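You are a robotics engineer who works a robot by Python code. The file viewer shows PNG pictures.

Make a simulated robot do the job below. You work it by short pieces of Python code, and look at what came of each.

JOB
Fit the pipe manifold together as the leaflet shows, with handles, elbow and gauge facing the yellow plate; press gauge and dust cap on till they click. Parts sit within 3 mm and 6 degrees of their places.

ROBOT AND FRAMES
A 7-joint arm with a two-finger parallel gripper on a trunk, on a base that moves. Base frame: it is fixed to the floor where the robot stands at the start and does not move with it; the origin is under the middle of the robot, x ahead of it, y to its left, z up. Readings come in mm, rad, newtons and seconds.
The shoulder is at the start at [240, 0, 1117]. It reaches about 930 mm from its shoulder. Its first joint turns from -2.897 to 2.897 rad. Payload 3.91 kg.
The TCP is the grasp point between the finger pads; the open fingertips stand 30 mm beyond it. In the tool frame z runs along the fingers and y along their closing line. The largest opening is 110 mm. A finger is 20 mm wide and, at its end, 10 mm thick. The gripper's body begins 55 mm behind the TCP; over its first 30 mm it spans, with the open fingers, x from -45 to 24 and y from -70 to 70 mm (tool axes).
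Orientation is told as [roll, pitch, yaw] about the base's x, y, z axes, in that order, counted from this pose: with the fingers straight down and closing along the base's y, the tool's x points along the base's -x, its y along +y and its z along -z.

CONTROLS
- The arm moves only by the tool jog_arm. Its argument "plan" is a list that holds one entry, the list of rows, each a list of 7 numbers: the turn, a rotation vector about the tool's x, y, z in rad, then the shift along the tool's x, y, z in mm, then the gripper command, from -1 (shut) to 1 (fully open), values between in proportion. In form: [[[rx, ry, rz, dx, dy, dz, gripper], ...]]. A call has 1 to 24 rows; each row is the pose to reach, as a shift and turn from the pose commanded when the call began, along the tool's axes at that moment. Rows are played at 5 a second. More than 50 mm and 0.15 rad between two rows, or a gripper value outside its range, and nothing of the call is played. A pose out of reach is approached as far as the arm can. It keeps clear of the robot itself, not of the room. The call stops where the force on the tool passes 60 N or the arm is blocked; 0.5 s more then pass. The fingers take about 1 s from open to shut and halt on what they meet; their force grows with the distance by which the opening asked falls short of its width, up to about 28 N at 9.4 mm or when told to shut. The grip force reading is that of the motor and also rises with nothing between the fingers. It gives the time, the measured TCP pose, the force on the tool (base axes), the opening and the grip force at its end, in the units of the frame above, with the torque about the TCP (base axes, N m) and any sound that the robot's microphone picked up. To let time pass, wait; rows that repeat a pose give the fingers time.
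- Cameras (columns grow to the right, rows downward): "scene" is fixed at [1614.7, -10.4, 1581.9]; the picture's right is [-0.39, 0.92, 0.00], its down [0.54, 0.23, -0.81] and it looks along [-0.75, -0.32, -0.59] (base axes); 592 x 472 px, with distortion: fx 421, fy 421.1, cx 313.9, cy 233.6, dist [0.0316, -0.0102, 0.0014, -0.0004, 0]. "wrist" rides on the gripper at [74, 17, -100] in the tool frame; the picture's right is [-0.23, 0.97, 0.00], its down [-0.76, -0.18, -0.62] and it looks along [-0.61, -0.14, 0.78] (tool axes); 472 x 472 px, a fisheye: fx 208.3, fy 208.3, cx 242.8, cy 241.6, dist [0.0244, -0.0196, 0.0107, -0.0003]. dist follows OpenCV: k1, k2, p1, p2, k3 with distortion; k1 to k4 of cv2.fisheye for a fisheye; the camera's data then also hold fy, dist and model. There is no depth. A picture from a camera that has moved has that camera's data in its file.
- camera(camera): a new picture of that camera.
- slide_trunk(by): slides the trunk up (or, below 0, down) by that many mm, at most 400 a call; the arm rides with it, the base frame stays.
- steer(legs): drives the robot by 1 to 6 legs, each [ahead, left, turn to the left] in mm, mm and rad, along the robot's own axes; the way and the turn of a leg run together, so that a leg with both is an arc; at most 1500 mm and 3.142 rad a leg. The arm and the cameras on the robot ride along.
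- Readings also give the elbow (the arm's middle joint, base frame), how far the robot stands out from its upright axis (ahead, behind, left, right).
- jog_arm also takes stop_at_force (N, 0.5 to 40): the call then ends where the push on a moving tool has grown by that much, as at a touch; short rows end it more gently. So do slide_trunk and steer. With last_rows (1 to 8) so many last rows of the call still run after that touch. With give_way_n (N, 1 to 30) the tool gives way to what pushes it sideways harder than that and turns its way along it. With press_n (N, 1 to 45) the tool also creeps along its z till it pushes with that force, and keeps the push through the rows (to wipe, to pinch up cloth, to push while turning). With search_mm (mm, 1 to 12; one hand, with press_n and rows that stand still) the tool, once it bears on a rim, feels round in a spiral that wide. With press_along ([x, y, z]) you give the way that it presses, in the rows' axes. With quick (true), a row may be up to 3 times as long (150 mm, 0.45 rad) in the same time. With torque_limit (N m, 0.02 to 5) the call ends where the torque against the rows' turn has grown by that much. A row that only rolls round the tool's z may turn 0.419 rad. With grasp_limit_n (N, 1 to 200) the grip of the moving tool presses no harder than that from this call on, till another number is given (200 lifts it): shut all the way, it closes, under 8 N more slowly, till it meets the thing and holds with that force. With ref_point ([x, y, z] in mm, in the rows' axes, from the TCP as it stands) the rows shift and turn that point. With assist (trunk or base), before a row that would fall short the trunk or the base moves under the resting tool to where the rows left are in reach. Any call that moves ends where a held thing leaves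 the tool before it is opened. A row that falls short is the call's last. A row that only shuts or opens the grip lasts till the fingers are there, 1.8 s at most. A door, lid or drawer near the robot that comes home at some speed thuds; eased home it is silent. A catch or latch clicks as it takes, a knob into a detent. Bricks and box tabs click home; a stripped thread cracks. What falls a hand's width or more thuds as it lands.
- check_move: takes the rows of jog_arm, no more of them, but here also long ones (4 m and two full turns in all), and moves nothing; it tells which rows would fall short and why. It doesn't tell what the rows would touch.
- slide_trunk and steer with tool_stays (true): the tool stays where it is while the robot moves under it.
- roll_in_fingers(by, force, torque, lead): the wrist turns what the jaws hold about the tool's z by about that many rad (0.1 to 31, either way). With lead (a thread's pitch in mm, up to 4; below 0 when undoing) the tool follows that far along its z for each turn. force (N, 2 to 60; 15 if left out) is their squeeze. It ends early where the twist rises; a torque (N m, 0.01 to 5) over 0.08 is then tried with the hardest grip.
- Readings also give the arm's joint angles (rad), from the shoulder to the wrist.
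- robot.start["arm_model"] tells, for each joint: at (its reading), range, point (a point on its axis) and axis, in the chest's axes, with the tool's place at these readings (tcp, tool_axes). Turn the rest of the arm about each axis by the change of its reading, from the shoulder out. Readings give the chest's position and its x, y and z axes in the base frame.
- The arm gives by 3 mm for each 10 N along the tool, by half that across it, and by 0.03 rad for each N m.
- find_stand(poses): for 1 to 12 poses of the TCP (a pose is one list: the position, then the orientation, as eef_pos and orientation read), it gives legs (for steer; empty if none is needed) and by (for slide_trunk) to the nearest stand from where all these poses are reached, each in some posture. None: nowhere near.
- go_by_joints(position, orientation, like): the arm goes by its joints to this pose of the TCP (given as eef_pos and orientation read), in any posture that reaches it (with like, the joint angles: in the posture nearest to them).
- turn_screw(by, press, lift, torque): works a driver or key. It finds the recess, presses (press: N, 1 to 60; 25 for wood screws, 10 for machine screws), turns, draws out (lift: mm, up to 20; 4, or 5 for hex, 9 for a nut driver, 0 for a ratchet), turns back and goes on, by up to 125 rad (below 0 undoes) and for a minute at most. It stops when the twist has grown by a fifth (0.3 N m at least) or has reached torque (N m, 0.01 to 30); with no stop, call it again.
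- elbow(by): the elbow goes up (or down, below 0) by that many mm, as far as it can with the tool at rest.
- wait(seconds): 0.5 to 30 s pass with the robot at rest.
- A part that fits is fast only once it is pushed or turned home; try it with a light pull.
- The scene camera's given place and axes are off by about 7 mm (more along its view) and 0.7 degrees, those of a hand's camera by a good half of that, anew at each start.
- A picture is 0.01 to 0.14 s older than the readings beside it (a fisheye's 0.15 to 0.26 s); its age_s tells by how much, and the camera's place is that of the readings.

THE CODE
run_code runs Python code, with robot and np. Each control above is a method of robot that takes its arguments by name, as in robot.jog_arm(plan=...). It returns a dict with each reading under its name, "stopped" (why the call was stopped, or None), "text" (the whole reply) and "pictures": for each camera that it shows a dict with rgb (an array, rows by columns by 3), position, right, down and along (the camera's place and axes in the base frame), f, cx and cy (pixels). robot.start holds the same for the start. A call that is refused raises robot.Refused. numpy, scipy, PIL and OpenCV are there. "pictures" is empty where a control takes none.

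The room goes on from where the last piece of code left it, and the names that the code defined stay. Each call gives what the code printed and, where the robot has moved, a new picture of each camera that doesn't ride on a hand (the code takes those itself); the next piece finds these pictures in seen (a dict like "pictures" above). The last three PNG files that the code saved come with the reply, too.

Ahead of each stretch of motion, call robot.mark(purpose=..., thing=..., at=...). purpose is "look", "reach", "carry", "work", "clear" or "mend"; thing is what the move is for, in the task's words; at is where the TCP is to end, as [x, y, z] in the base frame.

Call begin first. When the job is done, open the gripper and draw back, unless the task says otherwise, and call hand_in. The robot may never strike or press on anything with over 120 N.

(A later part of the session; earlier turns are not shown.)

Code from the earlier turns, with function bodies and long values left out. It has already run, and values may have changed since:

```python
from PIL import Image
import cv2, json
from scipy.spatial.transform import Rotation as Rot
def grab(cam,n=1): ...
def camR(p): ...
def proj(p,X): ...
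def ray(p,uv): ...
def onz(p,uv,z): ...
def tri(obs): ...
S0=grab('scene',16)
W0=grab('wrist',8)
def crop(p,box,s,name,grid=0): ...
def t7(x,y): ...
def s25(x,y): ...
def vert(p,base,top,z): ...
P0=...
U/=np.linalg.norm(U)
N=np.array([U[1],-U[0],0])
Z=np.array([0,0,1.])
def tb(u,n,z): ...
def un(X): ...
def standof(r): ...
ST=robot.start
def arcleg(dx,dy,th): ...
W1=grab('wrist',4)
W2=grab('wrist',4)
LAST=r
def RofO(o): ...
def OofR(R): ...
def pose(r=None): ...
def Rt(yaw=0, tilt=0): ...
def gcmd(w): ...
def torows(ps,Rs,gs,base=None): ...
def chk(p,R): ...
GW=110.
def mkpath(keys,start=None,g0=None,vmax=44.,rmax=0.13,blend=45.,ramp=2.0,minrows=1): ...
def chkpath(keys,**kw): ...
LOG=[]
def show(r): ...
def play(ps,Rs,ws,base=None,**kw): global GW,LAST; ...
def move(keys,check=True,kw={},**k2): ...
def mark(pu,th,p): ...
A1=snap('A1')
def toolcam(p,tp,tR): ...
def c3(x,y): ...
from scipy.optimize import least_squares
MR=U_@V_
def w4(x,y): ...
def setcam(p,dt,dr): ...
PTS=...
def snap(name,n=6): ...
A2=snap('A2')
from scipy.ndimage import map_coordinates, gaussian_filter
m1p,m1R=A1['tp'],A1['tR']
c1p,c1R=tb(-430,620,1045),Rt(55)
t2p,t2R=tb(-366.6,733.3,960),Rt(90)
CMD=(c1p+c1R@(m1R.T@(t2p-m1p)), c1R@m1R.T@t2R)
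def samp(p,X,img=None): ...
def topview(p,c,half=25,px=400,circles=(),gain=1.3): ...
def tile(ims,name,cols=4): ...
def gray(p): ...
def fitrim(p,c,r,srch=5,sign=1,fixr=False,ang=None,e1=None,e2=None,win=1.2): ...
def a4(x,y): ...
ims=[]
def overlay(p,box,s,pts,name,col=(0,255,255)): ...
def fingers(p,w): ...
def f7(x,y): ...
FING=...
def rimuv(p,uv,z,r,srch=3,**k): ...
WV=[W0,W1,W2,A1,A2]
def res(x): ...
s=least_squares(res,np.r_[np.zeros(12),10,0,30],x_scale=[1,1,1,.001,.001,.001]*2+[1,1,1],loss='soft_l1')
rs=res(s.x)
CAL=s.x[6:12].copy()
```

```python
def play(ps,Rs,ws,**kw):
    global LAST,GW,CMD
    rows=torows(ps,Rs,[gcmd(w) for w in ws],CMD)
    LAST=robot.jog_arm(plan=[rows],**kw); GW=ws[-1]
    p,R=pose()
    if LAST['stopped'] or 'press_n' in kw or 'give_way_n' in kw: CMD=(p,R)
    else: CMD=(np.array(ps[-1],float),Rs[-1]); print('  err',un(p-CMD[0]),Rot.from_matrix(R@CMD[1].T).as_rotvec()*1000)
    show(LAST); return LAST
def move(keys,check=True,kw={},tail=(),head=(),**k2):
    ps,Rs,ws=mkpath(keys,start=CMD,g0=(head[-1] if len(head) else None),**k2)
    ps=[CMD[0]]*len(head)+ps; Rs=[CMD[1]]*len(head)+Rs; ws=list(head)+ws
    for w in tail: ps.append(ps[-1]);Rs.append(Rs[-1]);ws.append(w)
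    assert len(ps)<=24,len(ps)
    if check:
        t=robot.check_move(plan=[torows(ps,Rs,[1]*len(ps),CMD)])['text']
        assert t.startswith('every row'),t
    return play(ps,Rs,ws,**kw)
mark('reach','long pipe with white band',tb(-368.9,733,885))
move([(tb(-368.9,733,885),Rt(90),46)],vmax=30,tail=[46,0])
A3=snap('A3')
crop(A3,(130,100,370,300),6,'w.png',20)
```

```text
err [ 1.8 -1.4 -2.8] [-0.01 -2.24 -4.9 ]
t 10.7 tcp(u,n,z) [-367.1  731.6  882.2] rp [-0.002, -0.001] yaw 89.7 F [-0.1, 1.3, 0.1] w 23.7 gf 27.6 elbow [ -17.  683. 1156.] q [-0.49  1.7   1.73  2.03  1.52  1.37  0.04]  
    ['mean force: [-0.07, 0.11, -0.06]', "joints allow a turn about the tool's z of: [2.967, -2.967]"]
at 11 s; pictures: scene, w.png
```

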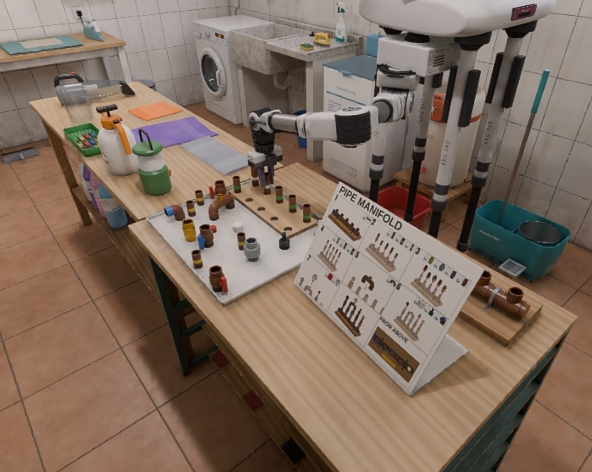

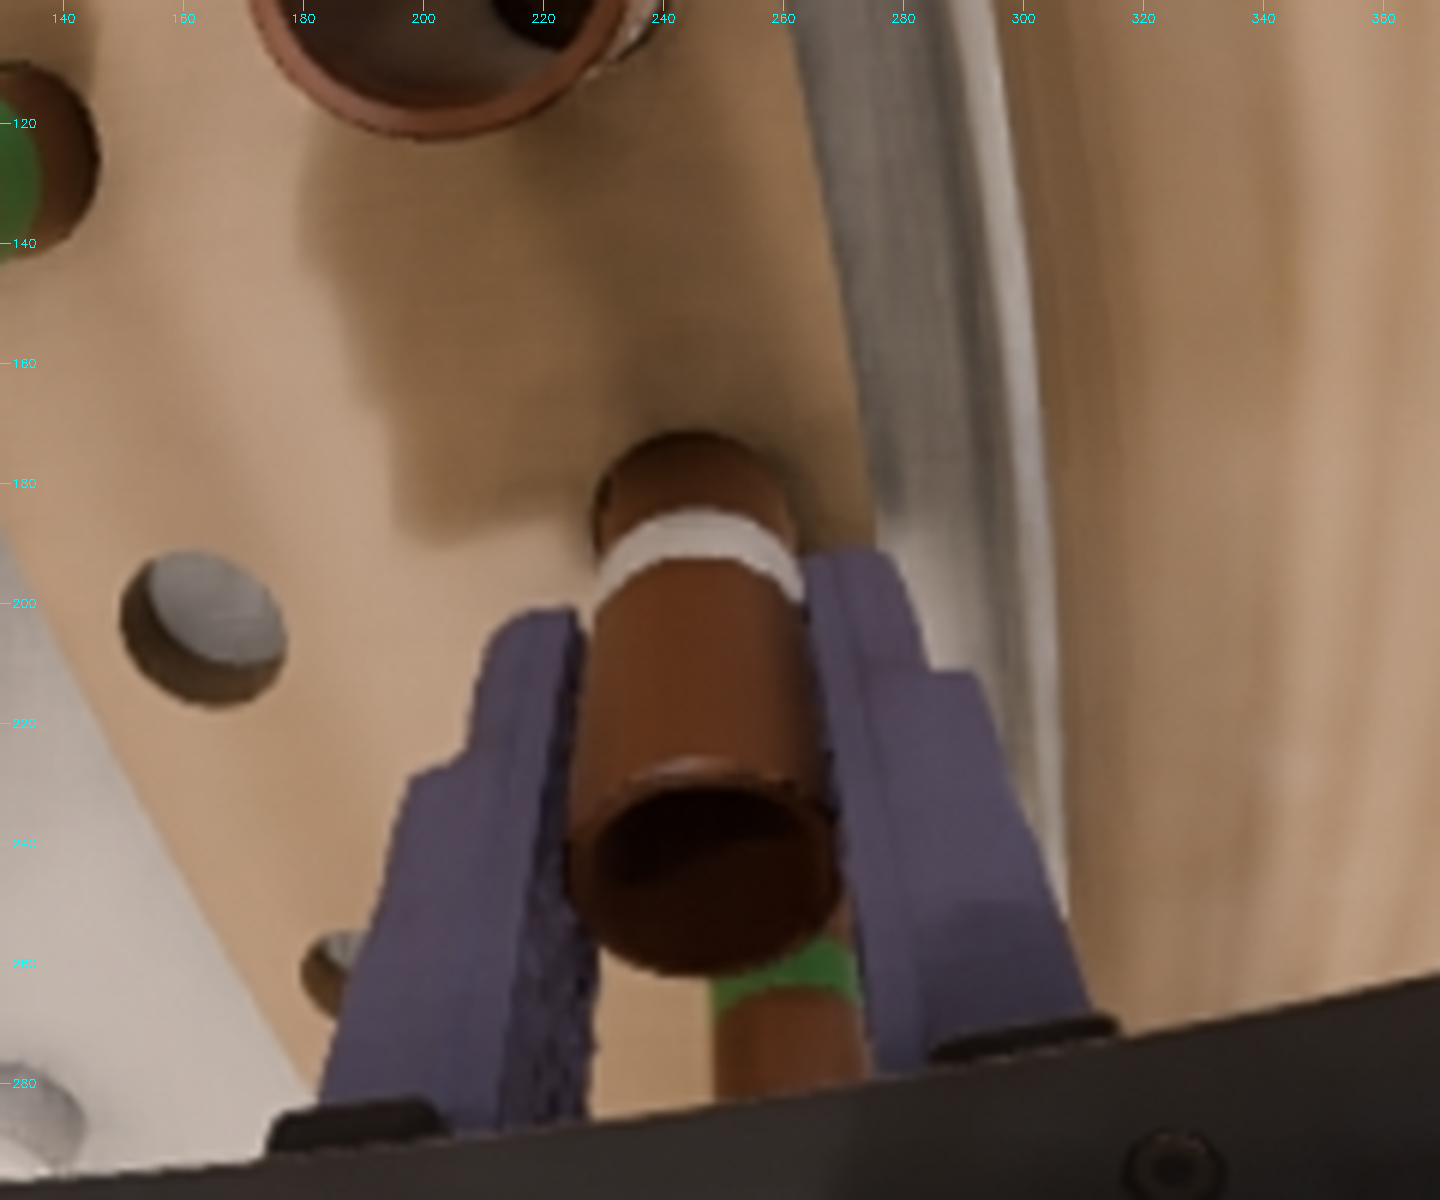

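```python
for p in (W0,A1,A2,A3):
    print(p['tR'].T@(p['pos0']-p['tp']), Rot.from_matrix(p['R0']@p['tR']@MR.T).as_rotvec()*1000)
# forward kinematics from joint readings
AM=ST['arm_model']
def fk(q,chest,axes):
    R=np.eye(3);t=np.zeros(3)
    for i in range(7):
        Ri=Rot.from_rotvec(np.array(AM['axis'][i])/np.linalg.norm(AM['axis'][i])*(q[i]-AM['at'][i])).as_matrix(); pt=np.array(AM['point'][i])
        t=t+R@(pt-Ri@pt); R=R@Ri
    C=np.array(axes).T
    return np.array(chest)+C@(R@np.array(AM['tcp'])+t), C@R@np.array(AM['tool_axes']).T
print(un(fk(LAST['joint angles'],LAST['chest position'],LAST['chest axes'])[0]),LAST['chest position'],LAST['robot x, y, heading'])
ims=[]
for p in (A2,A3):
  for k,c,r_ in [('w1',tb(-443.6,731,895.4),12.5),('g1',tb(-445.3,805.5,875.5),10.3),('h2',tb(-371.4,807.3,820),13.5),('w2',tb(-368.9,733,895.4),12.5)]:
    ims.append(topview(p,c,20,350,[(c,r_)]))
tile(ims,'t.png')
crop(A3,(0,0,472,300),3,'w.png',20)
```

```text
[  73.58   16.67 -101.42] [-1.1  -0.15  0.71]
[  73.41   16.8  -100.66] [ 1.1   0.15 -0.71]
[ 73.16  17.31 -99.92] [-1.43  0.18 -0.64]
[  74.24   16.25 -101.41] [ 0.84 -2.38  0.92]
[-366.66  732.    883.35] [154.7, -247.7, 1116.9] [30.9, -187.2, -0.476]
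at 11 s; pictures: t.png, w.png
```

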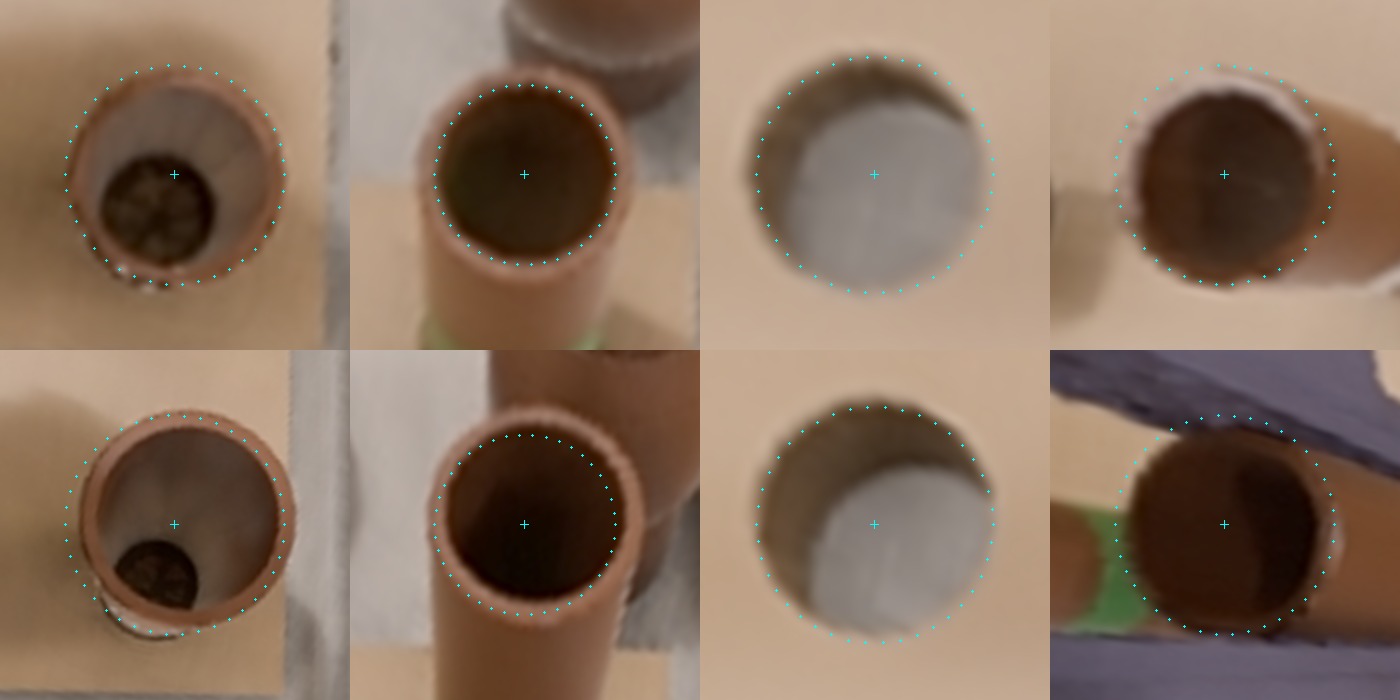

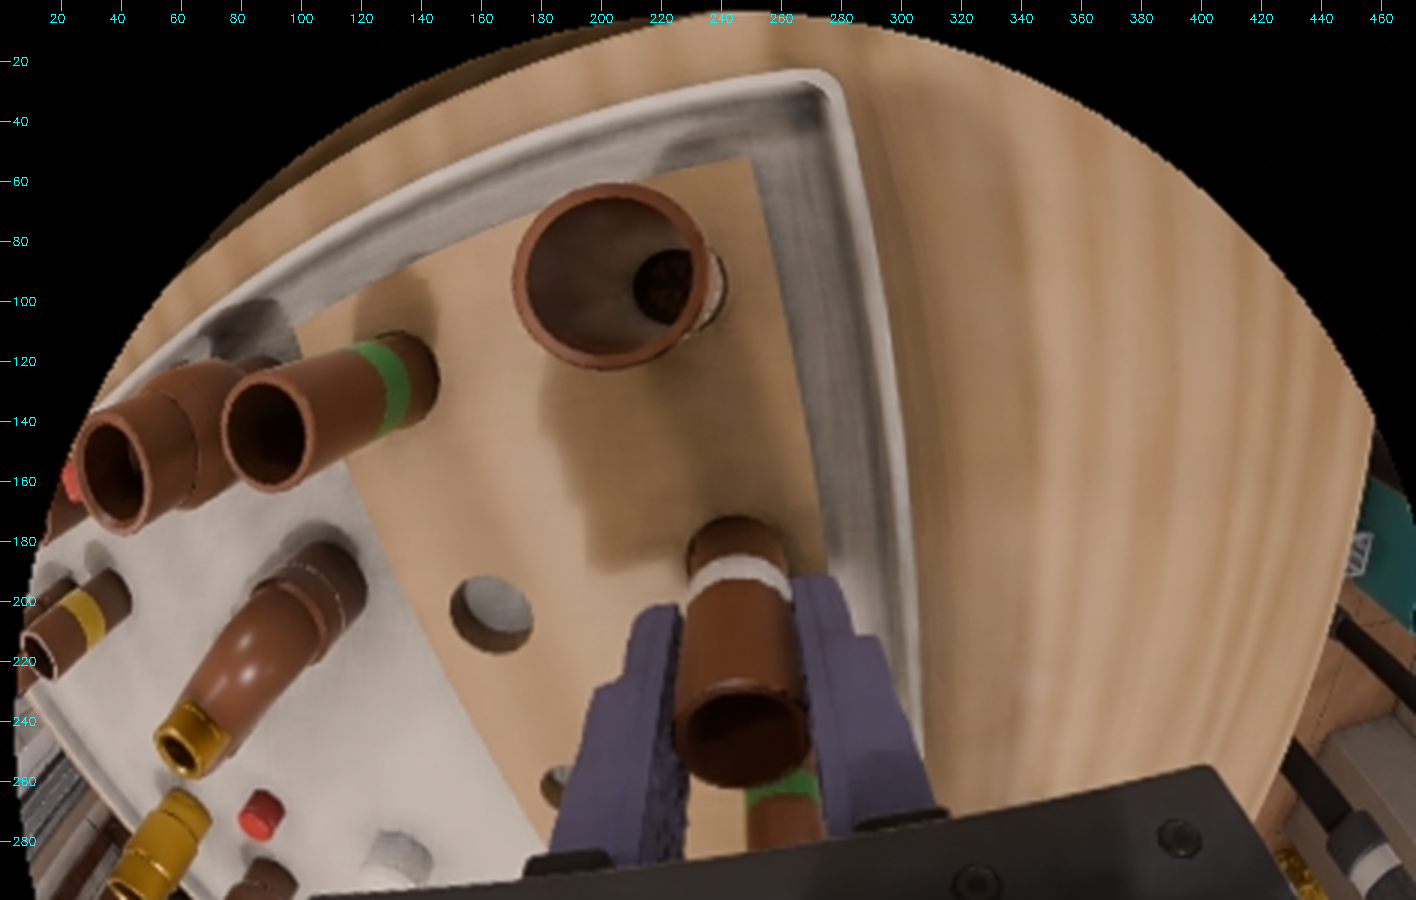

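```python
S1=grab('scene',8); S1['pos0']=S1['position'].copy(); S1['R0']=camR(S1); SCAL=s.x[:6].copy(); setcam(S1,SCAL[:3],SCAL[3:])
X,e=tri([(W0,w4(1040,520)),(W2,s25(1134,515))]); print('blue',un(X),e)
X,e=tri([(W0,w4(1065,376)),(W2,s25(1122,432))]); print('board corner',un(X),e)
for z in (860,870,880):
    print(z,un(onz(S0,[s25(1290,726),s25(1212,684)],z)),un(onz(W2,[s25(1169,527)],z)))
for z in (1030,1060,1090): print(z,un(onz(S0,[s25(848,455),s25(1212,675)],z)))
print('leaflet bottom',un(onz(S0,[s25(736,708),s25(1027,988),s25(1168,880)],798)))
X,e=tri([(S0,s25(848,455)),(W2,s25(1153,754))]); print('leaf top',un(X),e)
X,e=tri([(W0,w4(740,590)),(W2,s25(1014,610))]); print('gauge',un(X),e)
tile([overlay(S0,(455,255,560,350),7,[],None),overlay(W2,(385,165,472,310),5,[],None)],'t.png')
```

```text
blue [120.13 628.16 854.73] [array([-0. ,  0.2]), array([-0. , -0.2])]
board corner [107.19 540.57 814.33] [array([ 0.1, -0.4]), array([0.1, 0.3])]
860 [[462.18 575.   860.  ]
 [379.64 577.82 860.  ]] [[208.15 654.96 860.  ]]
870 [[465.68 586.96 870.  ]
 [384.28 589.74 870.  ]] [[190.71 646.04 870.  ]]
880 [[469.17 598.92 880.  ]
 [388.91 601.65 880.  ]] [[173.27 637.11 880.  ]]
1030 [[   6.73  747.92 1030.  ]
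 [ 452.58  770.8  1030.  ]]
1060 [[  45.11  785.43 1060.  ]
 [ 466.81  807.07 1060.  ]]
1090 [[  83.49  822.94 1090.  ]
 [ 481.03  843.34 1090.  ]]
leaflet bottom [[ 38.89 933.27 798.  ]
 [458.51 957.97 798.  ]
 [471.47 774.06 798.  ]]
leaf top [  53.63  792.08 1066.04] [array([0.5, 0. ]), array([-0.3,  0.3])]
gauge [-55.79 733.62 856.21] [array([ 0. , -0.3]), array([0.1, 0.2])]
at 11 s; pictures: t.png
```

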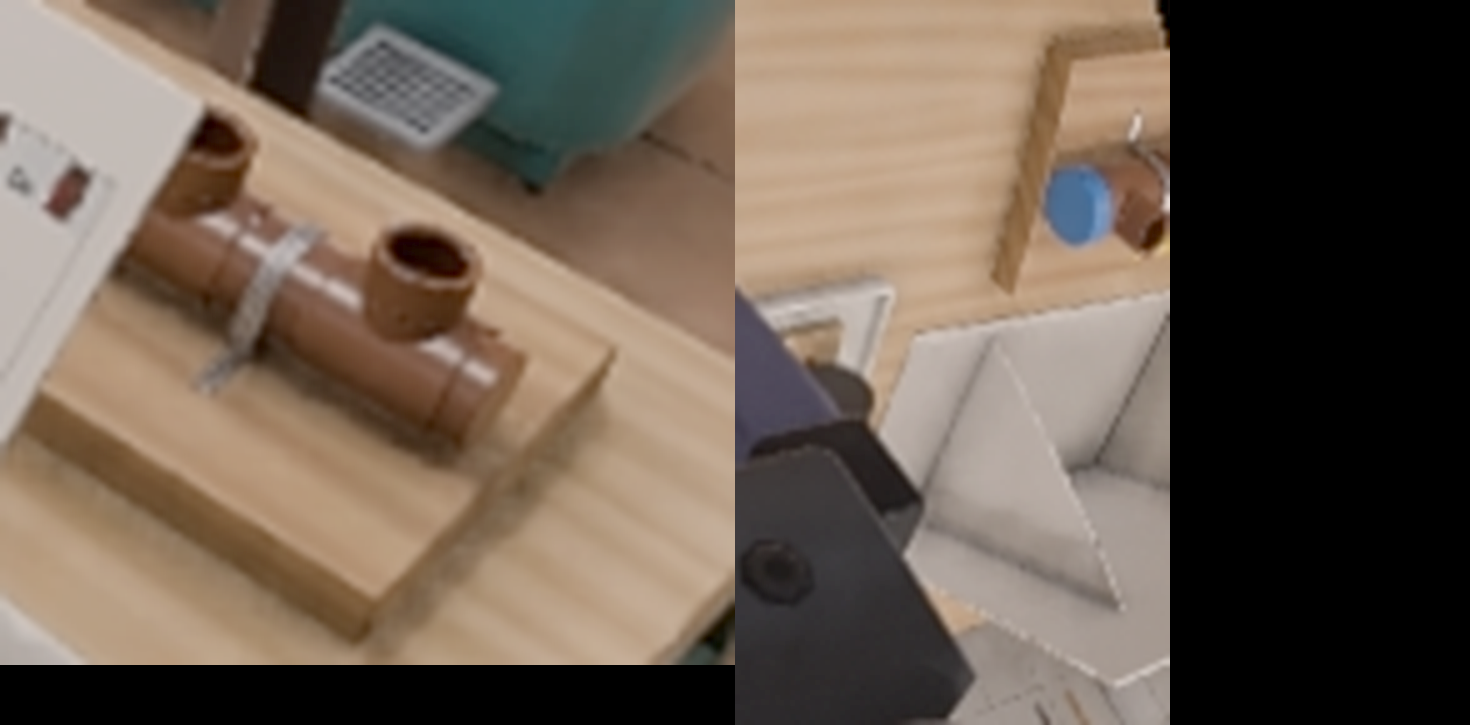

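```python
mark('carry','long pipe with white band',tb(152,626,945))
move([(tb(-368.9,733,975),Rt(90)),(tb(-150,735,1005),Rt(125)),(tb(30,675,1005),Rt(158)),(tb(152,626,995),Rt(180))],blend=60)
B1=snap('B1')
crop(B1,(0,0,472,310),3.2,'w.png',20)
```

```text
err [ 1.31 -3.32 -0.5 ] [-0.45 -0.89 -0.7 ]
t 14.5 tcp(u,n,z) [153.31 622.68 994.5 ] rp [0.0, 0.001] yaw 180.0 F [0.1, 0.2, -0.6] w 23.7 gf 27.9 elbow [ 189.  262. 1202.] q [-1.93  1.8   1.47  2.11  1.32  1.54 -0.19]  
    ["joints allow a turn about the tool's z of: [3.142, -1.396]"]
at 15 s; pictures: scene, w.png
```

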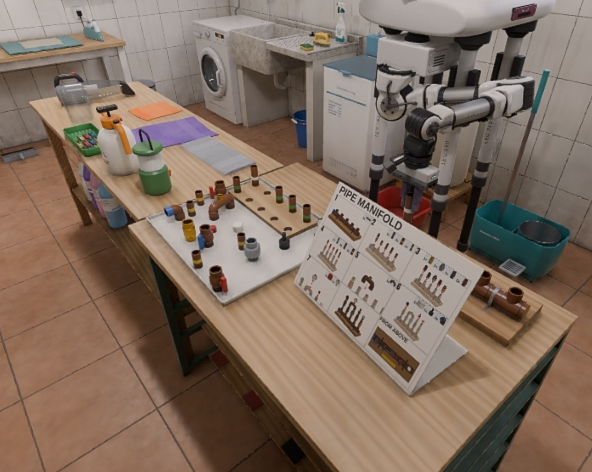

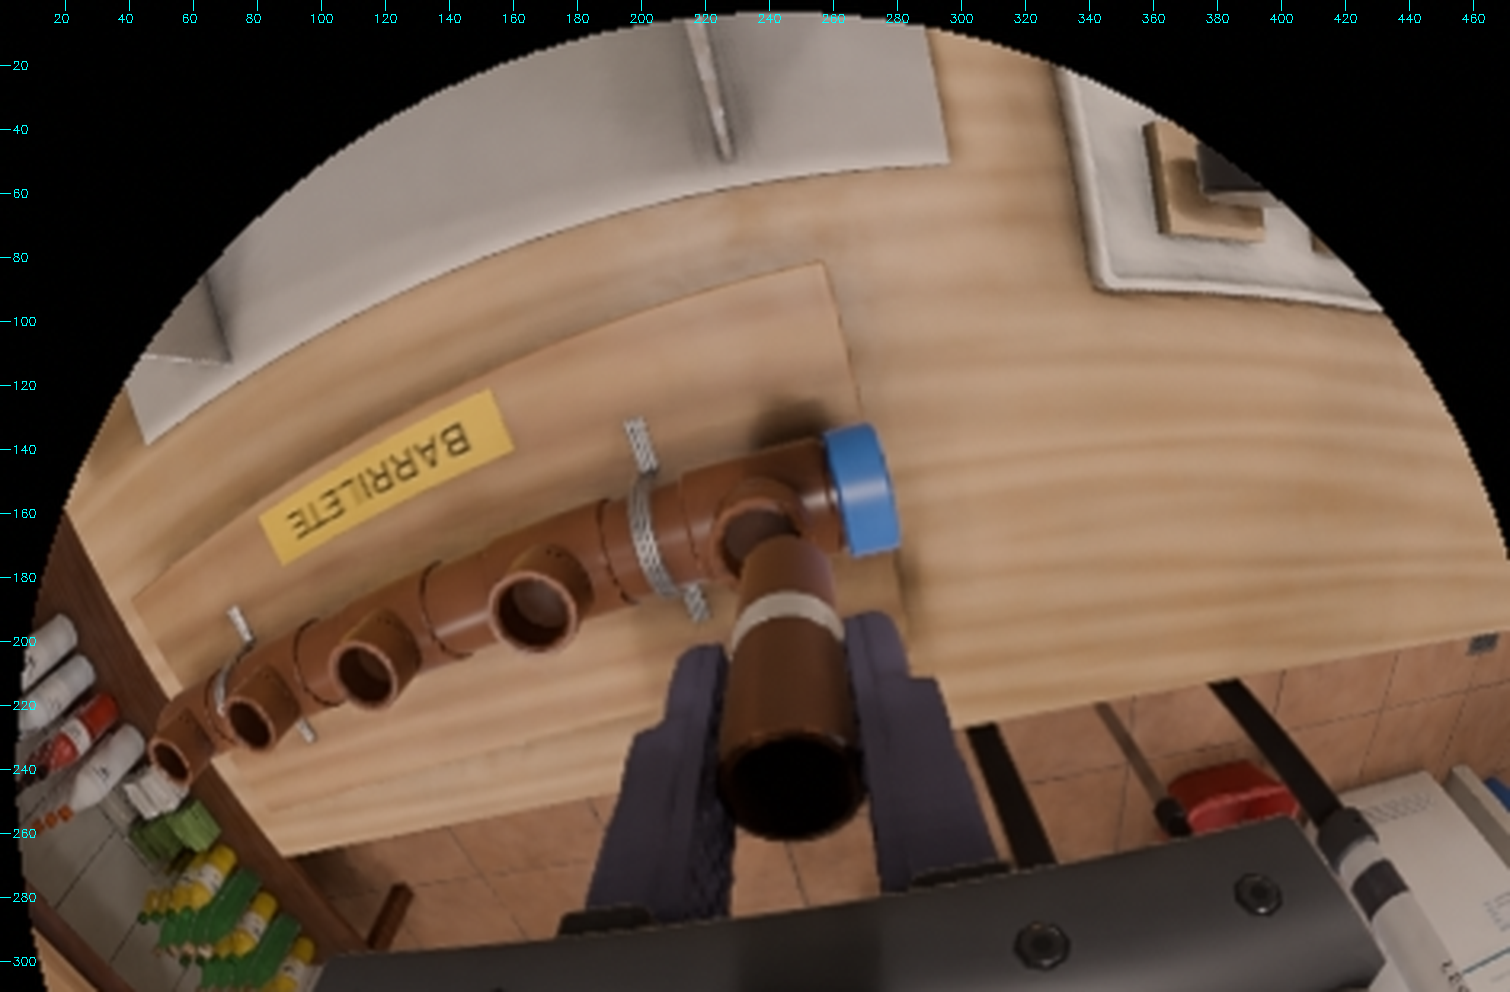

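```python
CMD=(CMD[0]+tb(.9,-1.9,-.8),CMD[1])
MTs=[p['tR'].T@(p['pos0']-p['tp']) for p in (W0,A1,A2,A3,B1)]; print(np.array(MTs)); MT=np.array([73.7,16.8,-100.4])
Ms=np.mean([p['R0']@p['tR'] for p in (W0,A1,A2,A3,B1)],0); U_,_,V_=np.linalg.svd(Ms); MR=U_@V_
def fuse(p):
    # average the two pose readings; camera pose is then rigidly tied to the tool pose
    if 'fused' in p: return
    Rc=p['R0'].T@MR; pc=p['pos0']-Rc@MT
    p['tR']=Rot.from_matrix(np.array([Rc,p['tR']])).mean().as_matrix(); p['tp']=(pc+p['tp'])/2
    p['pos0']=p['tp']+p['tR']@MT; p['R0']=MR@p['tR'].T; p['fused']=1; setcam(p,CAL[:3],CAL[3:])
for p in (W0,A1,A2,A3,B1): fuse(p)
def snap(name,n=6):
    p=grab('wrist',n); p['tp'],p['tR']=pose(); p['name']=name; p['pos0']=p['position'].copy(); p['R0']=camR(p); p['w']=LAST['width']; del p['avg']; LOG.append(p); fuse(p); return p
def b32(x,y): return (x/3.2-.5,y/3.2-.5)
SU={1:b32(758,540),2:b32(534,611),3:b32(363,676),4:b32(250,725),5:b32(172,761)}
s5=rimuv(S0,(455+427/7-.5,255+256/7-.5),888,12.5); print(s5)
X,e=tri([(S0,s5),(B1,rimuv(B1,SU[5],888,12.5))]);print(un(X),e)
ims=[]
for z in (884,888):
  for k in range(1,6):
    c,r_,q=fitrim(B1,onz(B1,SU[k],z)[0],12.7,3); print(z,k,un(c),round(r_,2),round(q,2))
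    if z==888: ims.append(topview(B1,c,22,350,[(c,r_)]))
for p in (A3,B1):
    c=p['tp']+p['tR']@np.array([0,0,-12.7]); ims.append(topview(p,c,22,350,[(c,12.3)],gain=2))
tile(ims,'t.png')
```

```text
[[  73.58   16.67 -101.42]
 [  73.41   16.8  -100.66]
 [  73.16   17.31  -99.92]
 [  74.24   16.25 -101.41]
 [  73.44   16.68 -100.23]]
(np.float64(515.6956599126588), np.float64(290.7475946829875))
[476.33 619.31 895.54] [array([ 0.1, -0.1]), array([ 0. , -0.2])]
884 1 [162.13 624.56 884.  ] 13.2 0.14
884 2 [245.31 622.26 884.  ] 13.34 0.12
884 3 [328.83 619.67 884.  ] 12.83 0.13
884 4 [412.86 617.03 884.  ] 12.62 0.15
884 5 [496.81 614.63 884.  ] 12.49 0.13
888 1 [161.67 625.88 888.  ] 12.95 0.13
888 2 [243.27 623.63 888.  ] 13.1 0.12
888 3 [325.17 621.08 888.  ] 12.6 0.12
888 4 [407.69 618.49 888.  ] 12.46 0.16
888 5 [489.94 616.11 888.  ] 12.34 0.12
at 15 s; pictures: t.png
```

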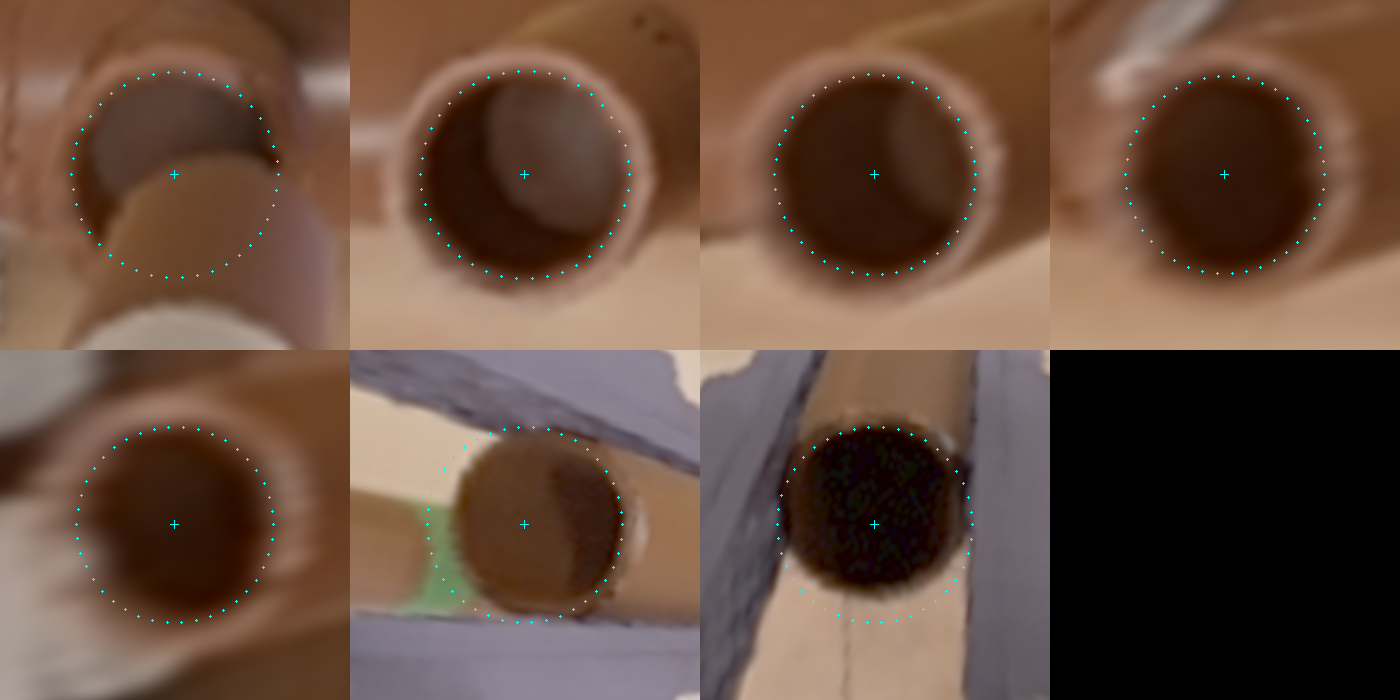

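```python
def edgefit(p,curves,x0,scale,steps=(1.6,.9,.5),prior=None,ret=False):
    """curves(x)-> list of (pts Nx3); fits x so that projected curves lie on colour edges"""
    img=np.sqrt(p['rgb'].astype(np.float32)+5)*10
    x=np.array(x0,float); scale=np.array(scale,float)
    for win in steps:
        cs=curves(x); uv=[proj(p,c) for c in cs]
        nr=[np.gradient(u,axis=0) for u in uv]; nr=np.concatenate([np.c_[-t[:,1],t[:,0]]/np.linalg.norm(t,axis=1)[:,None] for t in nr]); uv=np.concatenate(uv)
        o=np.arange(-win*1.6,win*1.6+.01,.1)
        def S(d):
            q=uv[:,None]+nr[:,None]*(o[None,:,None]+d)
            return np.stack([map_coordinates(img[...,c],[q[...,1],q[...,0]],order=1) for c in range(3)],-1)
        d=np.linalg.norm(S(.7)-S(-.7),axis=-1); m=d.max(1); wv=np.clip(d-.7*m[:,None],0,None)+1e-9
        tgt=uv+nr*((wv*o).sum(1)/wv.sum(1))[:,None]; w=np.sqrt(np.clip(m,0,20)/20)
        def f(xx):
            e=w*((proj(p,np.concatenate(curves(xx)))-tgt)*nr).sum(1)
            return np.r_[e,(xx-x0)/scale*.3]
        ff=least_squares(f,x,loss='cauchy',f_scale=.35,x_scale=scale); x=ff.x
    return x,float(np.median(np.abs(ff.fun)))
def arc(c,r,a0,a1,ex,ey,n=30):
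    t=np.radians(np.linspace(a0,a1,n)); return c+r*(np.cos(t)[:,None]*ex+np.sin(t)[:,None]*ey)
def T2W(p,X): return p['tp']+np.array(X)@p['tR'].T
EX,EY,EZ=np.eye(3)
def pipecurves(p,x):
    xo,yo,tx,ty,r,zt,zb1,zb2,ze=x
    C=lambda z:np.array([xo+tx*(z-10),yo+ty*(z-10),z])
    cs=[arc(C(zt),r,140,230,EX,EY),arc(C(zb1),r+.15,-55,75,EX,EY),arc(C(zb2),r+.15,-55,75,EX,EY),arc(C(ze),r,-60,80,EX,EY)]
    for a in (-68,94):
        cs.append(np.array([C(z)+r*np.array([np.cos(np.radians(a)),np.sin(np.radians(a)),0]) for z in np.linspace(ze-(28 if a<0 else 20),ze-2,15)]))
    return [T2W(p,c) for c in cs]
x0=np.array([2.3,0,0,0,12,-12.7,37,47,77.3])
ims=[overlay(B1,(210,145,290,275),8,np.concatenate(pipecurves(B1,x0)),None)]
x,q=edgefit(B1,lambda x:pipecurves(B1,x),x0,[3,2,.02,.02,.5,.3,5,5,.3],steps=(2.5,1.6,.9,.5)); print(x.round(3).tolist(),q)
ims.append(overlay(B1,(210,145,290,275),8,np.concatenate(pipecurves(B1,x)),None))
tile(ims,'t.png')
for k in range(1,6):
    c,r_,q=fitrim(B1,onz(B1,SU[k],895.5)[0],12.6,3); print(k,un(c),round(r_,2),round(q,2))
print(un(B1['tp']))
```

```text
[2.709, -0.04, 0.006, -0.006, 11.819, -12.757, 38.843, 38.847, 77.335] 0.17209926935575984
1 [160.82 628.34 895.5 ] 12.49 0.14
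2 [239.43 626.2  895.5 ] 12.62 0.11
3 [318.35 623.64 895.5 ] 12.21 0.09
4 [397.77 621.29 895.5 ] 12.07 0.16
5 [477.03 618.93 895.5 ] 11.99 0.14
[153.42 622.65 994.35]
at 15 s; pictures: t.png
```

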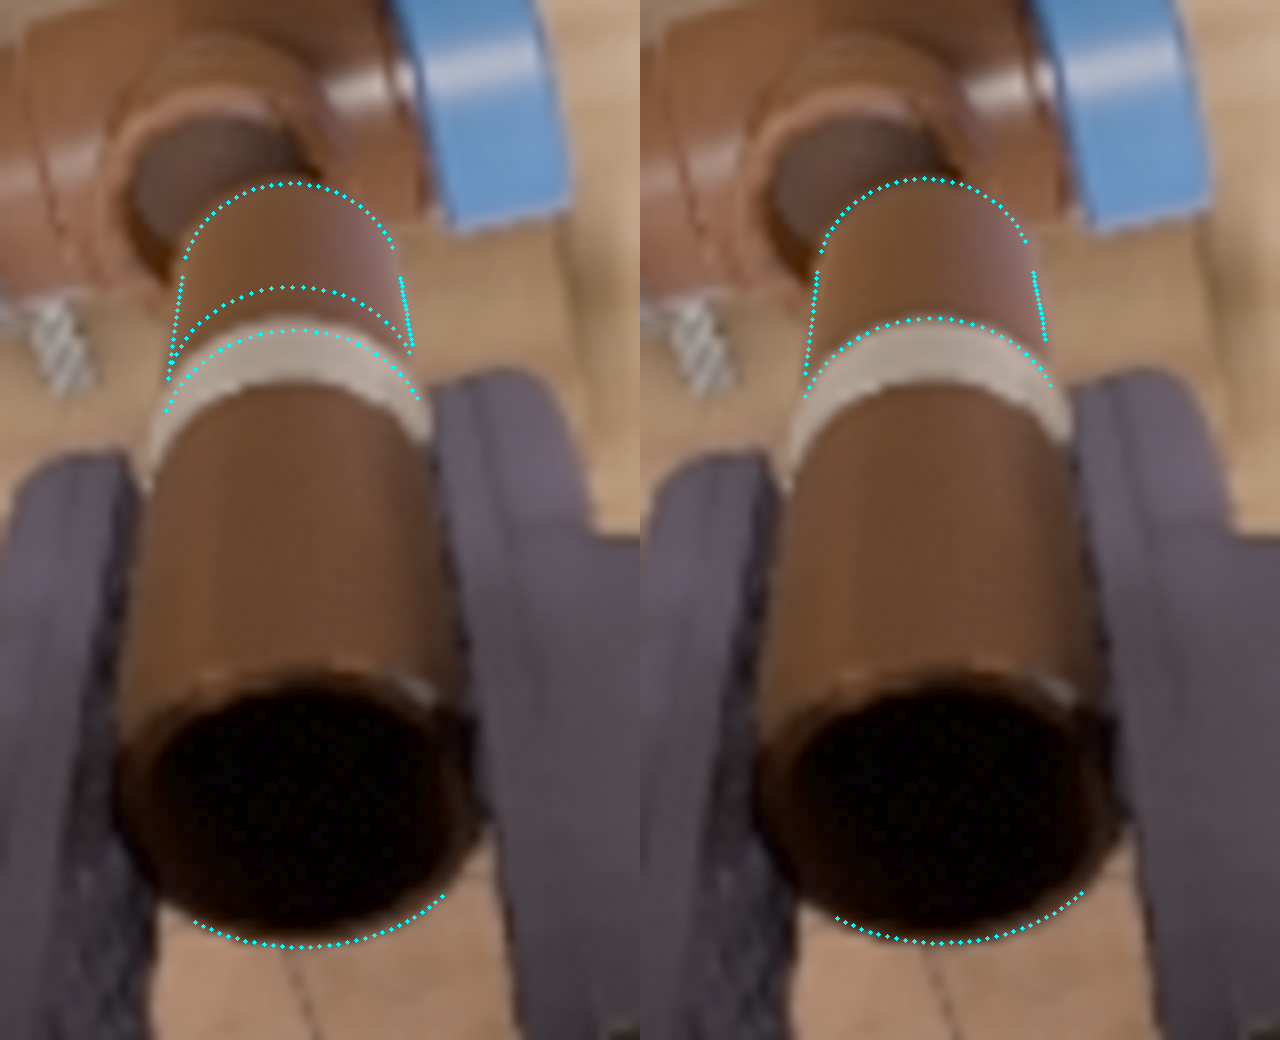

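```python
d=tb(160.3,624.8,976)-B1['tp']
move([(CMD[0]+d,Rt(180))],vmax=12)
B2=snap('B2')
ims=[]
x,q=edgefit(B2,lambda x:pipecurves(B2,x),np.array([2.7,0,0,0,11.9,-12.7,27,39,77.3]),[3,2,.02,.02,.5,.3,5,5,.3],steps=(1.6,.9,.5)); print(x.round(3).tolist(),q)
pts=list(pipecurves(B2,x))
for k in range(1,6):
    c,r_,q=fitrim(B2,tb(160.5+80*(k-1),628-2.45*(k-1),893.5),12.6,2,ang=(np.radians(np.linspace(-10,190,50)) if k==1 else None)); print(k,un(c),round(r_,2),round(q,2)); pts.append(arc(c,r_,0,360,U,N))
print(un(B2['tp']),un(T2W(B2,[x[0]+x[2]*67,x[1]+x[3]*67,77.3])))
_=overlay(B2,(140,135,300,275),8,np.concatenate(pts),'t.png')
```

```text
err [0.93 0.2  0.45] [-0.45 -0.89 -2.7 ]
t 15.5 tcp(u,n,z) [160.71 626.45 976.3 ] rp [0.0, 0.001] yaw 179.8 F [0.3, 0.2, -0.6] w 23.7 gf 28.0 elbow [ 190.  267. 1194.] q [-1.92  1.77  1.51  2.09  1.36  1.52 -0.18]  
    ["joints allow a turn about the tool's z of: [3.142, -1.92]"]
[2.759, -0.125, 0.002, 0.008, 11.967, -12.698, 25.977, 38.539, 77.301] 0.14997466357033615
1 [158.77 629.05 893.5 ] 13.83 0.17
2 [237.67 627.39 893.5 ] 12.89 0.11
3 [316.75 625.47 893.5 ] 12.53 0.15
4 [396.28 623.58 893.5 ] 12.26 0.12
5 [476.86 621.37 893.5 ] 12.72 0.25
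[160.73 626.08 976.18] [160.3  629.11 898.89]
at 16 s; pictures: scene, t.png
```

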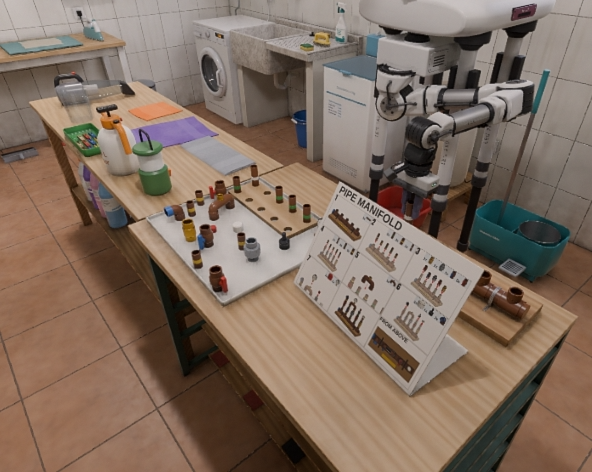

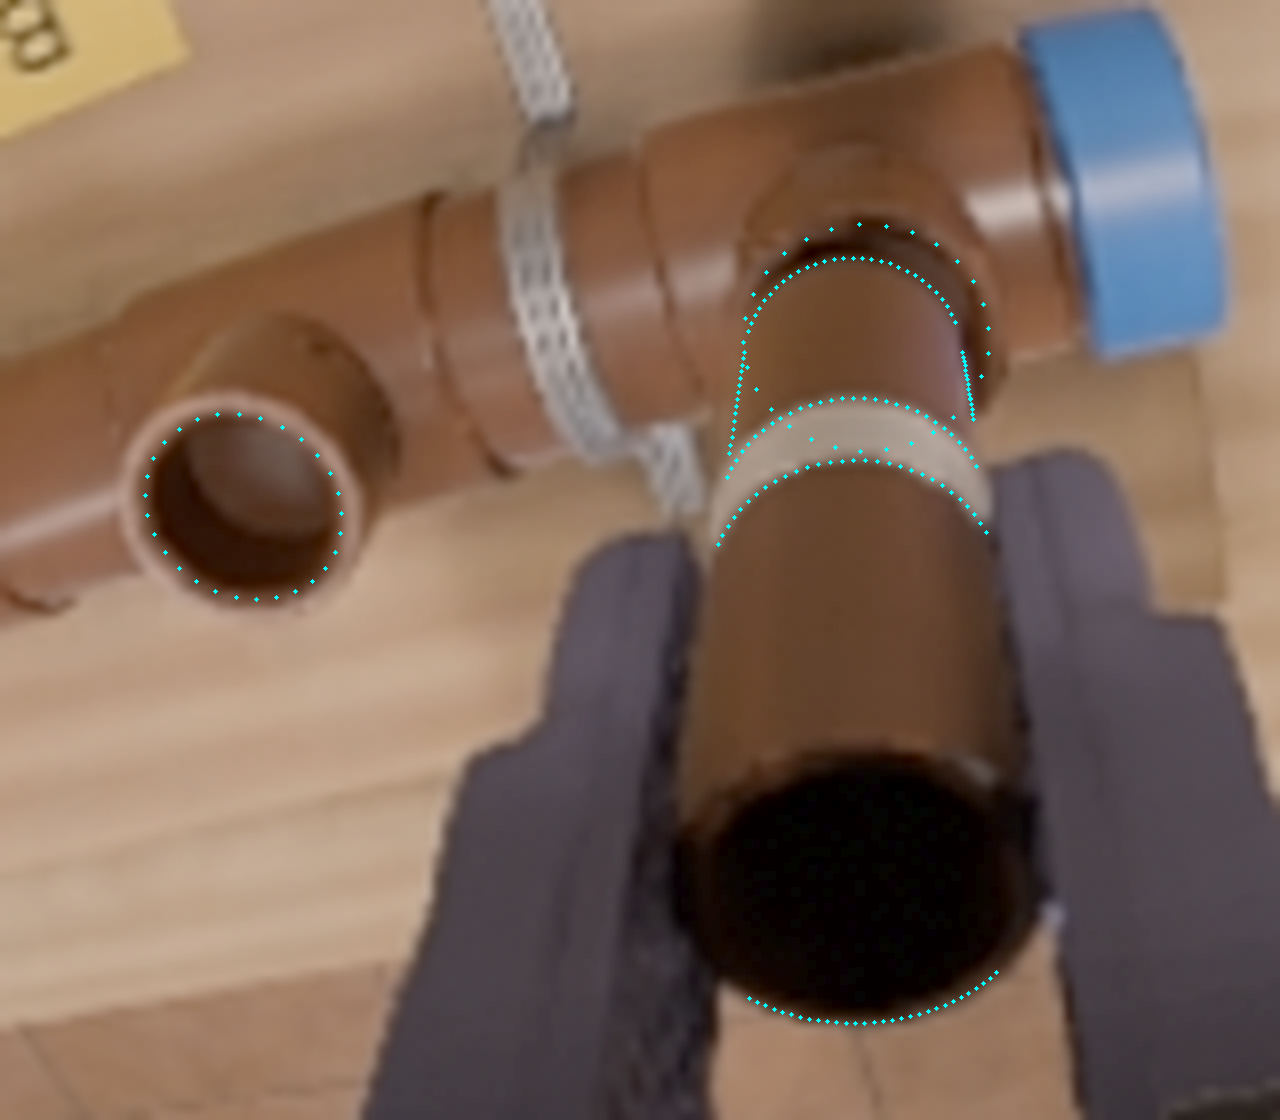

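```python
def descend(dxy,dzs,f=8,w=0,R=None,**kw):
    p0=CMD[0]; ps=[p0+dxy*min(1,(i+1)/1.0)-Z*dz for i,dz in enumerate(dzs)]
    return play(ps,[CMD[1] if R is None else R]*len(ps),[w]*len(ps),stop_at_force=f,**kw)
mark('carry','long pipe with white band',tb(158.5,626,951))
r=descend(tb(-1.8,.1,0),[1,2.5]+list(np.arange(5,34,2.5)))
print(r['wrist_torque'])
B3=snap('B3')
_=overlay(B3,(140,135,300,275),7,[],'t.png')
```

```text
t 18.8 tcp(u,n,z) [156.73 626.56 952.  ] rp [-0.002, 0.001] yaw 179.8 F [-0.5, 0.8, -0.1] w 23.7 gf 28.2 elbow [ 192.  269. 1181.] q [-1.92  1.75  1.56  2.11  1.41  1.49 -0.19] STOP stopped in row 14: the force on the tool changed by as much as was asked; the commanded pose now lies on the row's line, as far along as the tool got
    ["joints allow a turn about the tool's z of: [3.142, -2.618]", "stopped in row 14: the force on the tool changed by as much as was asked; the commanded pose now lies on the row's line, as far along as the tool got"]
[0.06, 0.02, 0.03]
at 19 s; pictures: scene, t.png
```

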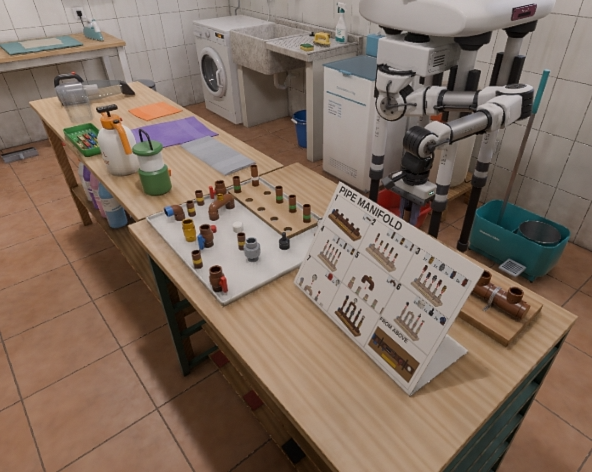

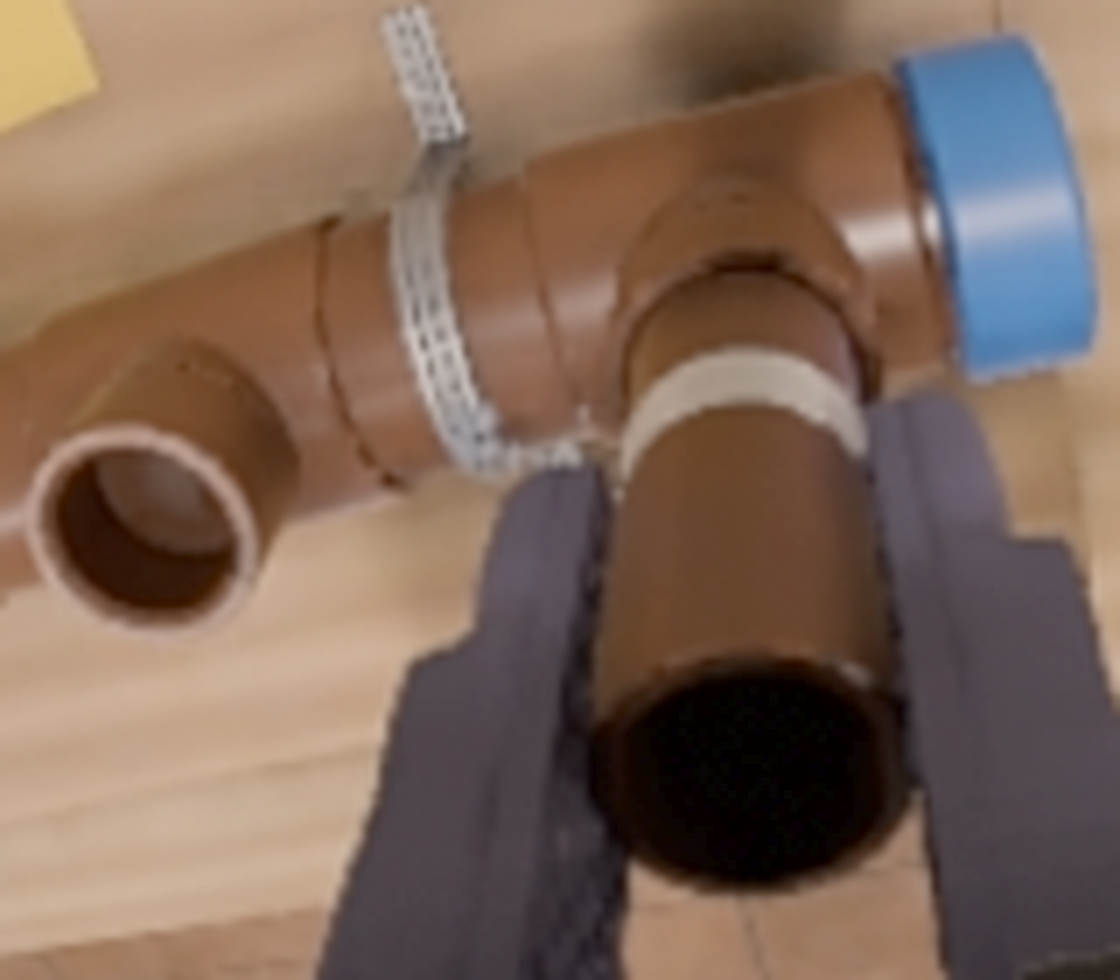

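```python
ims=[]
for p in (B2,B3):
  for k in (2,3,4):
    c,r_,q=fitrim(p,tb(158+80*(k-1),629.3-1.9*(k-1),893.5),12.6,2); print(p['name'],k,un(c),round(r_,2),round(q,2))
    if k==2:
        for dz in (0,16,20,24): ims.append(topview(p,c-Z*dz,22,350,[(c-Z*dz,12.7)],gain=1.8))
tile(ims,'t.png')
x,q=edgefit(B3,lambda x:pipecurves(B3,x)[:3],np.array([2.7,0,0,0,11.9,-12.7,26,38.5,77.3]),[3,2,.02,.02,.5,2,.3,.3,.3],steps=(1.6,.9,.5)); print(x.round(3).tolist(),q)
print(un(B3['tp']))
```

```text
B2 2 [237.49 627.54 893.5 ] 12.71 0.12
B2 3 [316.5  625.59 893.5 ] 12.37 0.17
B2 4 [395.53 623.96 893.5 ] 12.03 0.14
B3 2 [235.58 627.61 893.5 ] 12.95 0.16
B3 3 [313.84 626.32 893.5 ] 12.06 0.15
B3 4 [394.15 623.62 893.5 ] 12.65 0.22
[2.36, -0.233, 0.005, 0.004, 12.296, -11.832, 25.92, 38.548, 77.3] 0.10456343956975168
[156.5  626.04 951.32]
at 19 s; pictures: t.png
```

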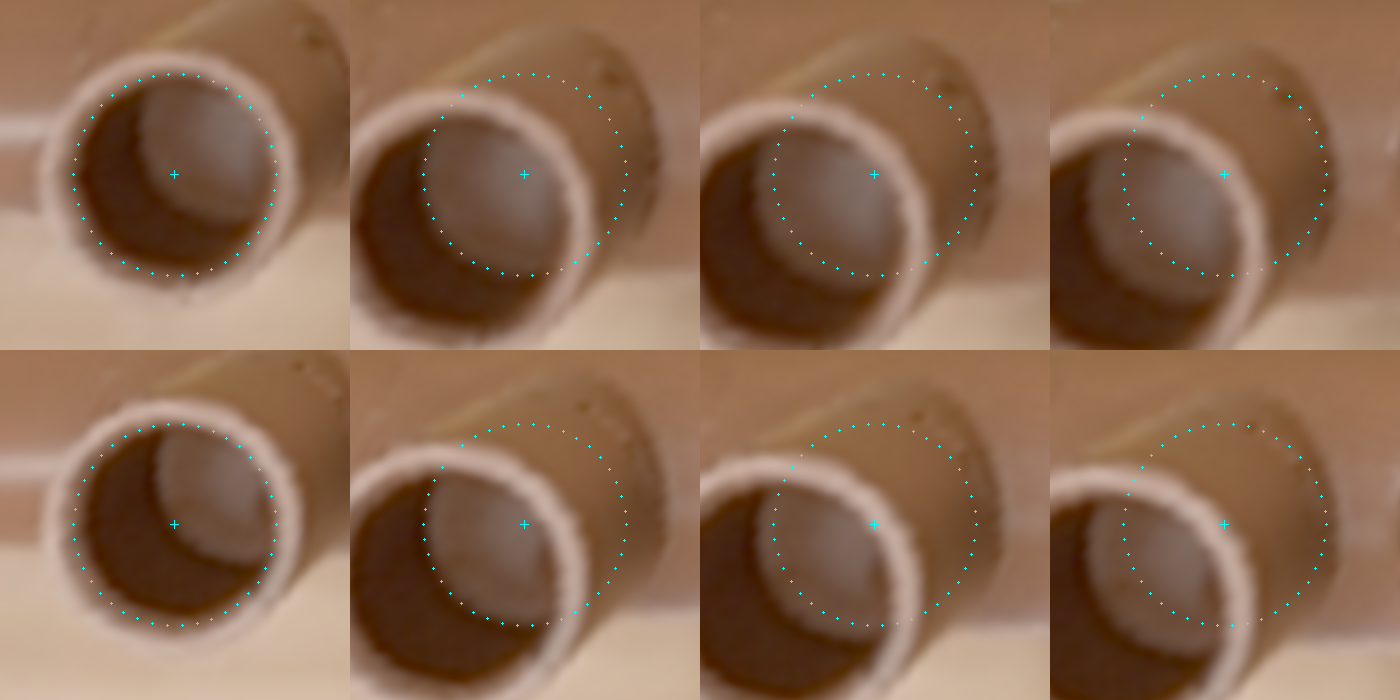

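```python
CMD=(tb(158.0,626.35,951.5),Rt(180))
def snap(name,n=6):
    p=grab('wrist',n); p['tp'],p['tR']=pose(); p['name']=name; p['pos0']=p['position'].copy(); p['R0']=camR(p); p['w']=LAST['width']; del p['avg']; LOG.append(p); fuse(p); p['cmd']=CMD; return p
TOP={'y1':853.5,'y2':853.5,'y3':853.5,'y4':853.5,'rv1':870,'rv2':870,'bv':870,'brass':870,'union':870,'nip':853,'cap':826,'dust':819,'g1':875.5,'g2':875.5,'g3':875.5,'g4':875.5,'w1':895.4}
POS={k:onz(S0,t7(*P0[k][1]),z)[0] for k,z in TOP.items()}
for k in POS: print(k,un(POS[k]))
y3=POS['y3']
mark('clear','long pipe with white band',tb(158,626,1015))
play([CMD[0]],[CMD[1]],[44])
mark('reach','short pipe with yellow band',y3+Z*5)
move([(tb(158,626,1020),Rt(180),46),(tb(20,680,1015),Rt(158)),(tb(-125,785,985),Rt(120)),(y3+Z*55,Rt(90),46)],blend=60,tail=[46,46])
C1=snap('C1')
crop(C1,(0,0,472,310),3.2,'w.png',20)
```

```text
y1 [-477.19  935.82  853.5 ]
y2 [-435.94  988.48  853.5 ]
y3 [-177.18  958.92  853.5 ]
y4 [-186.86 1098.41  853.5 ]
rv1 [-461.77  862.9   870.  ]
rv2 [ -72.26 1100.09  870.  ]
bv [-257.02 1029.8   870.  ]
brass [-316.5 1054.4  870. ]
union [-114.22  964.23  870.  ]
nip [-100.41  860.97  853.  ]
cap [-261.74  920.41  826.  ]
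dust [-308.68  981.91  819.  ]
g1 [-445.12  805.4   875.5 ]
g2 [-293.8   733.19  875.5 ]
g3 [-220.56  734.79  875.5 ]
g4 [-146.72  735.34  875.5 ]
w1 [-444.05  731.3   895.4 ]
  err [-1.85  1.28  0.4 ] [ 1.33 -1.8  -2.7 ]
t 19.5 tcp(u,n,z) [156.15 627.63 951.9 ] rp [-0.002, 0.001] yaw 179.8 F [-0.9, 0.5, 0.4] w 43.8 gf 0.2 elbow [ 193.  268. 1179.] q [-1.91  1.75  1.56  2.11  1.41  1.49 -0.2 ]  
    ['mean force: [-0.04, 0.66, 0.01]', "joints allow a turn about the tool's z of: [3.142, -2.618]"]
  err [-2.24  0.18 -0.3 ] [-0.44  1.34  1.1 ]
t 23.5 tcp(u,n,z) [-179.42  959.1   908.2 ] rp [0.001, 0.001] yaw 90.1 F [-0.3, 0.0, -0.7] w 45.8 gf 0.0 elbow [  26.  663. 1138.] q [-0.63  1.65  1.67  1.34  1.47  1.49  0.86]  
    ['mean force: [0.18, 0.12, 0.16]', "joints allow a turn about the tool's z of: [2.094, -3.84]"]
at 24 s; pictures: scene, w.png
```

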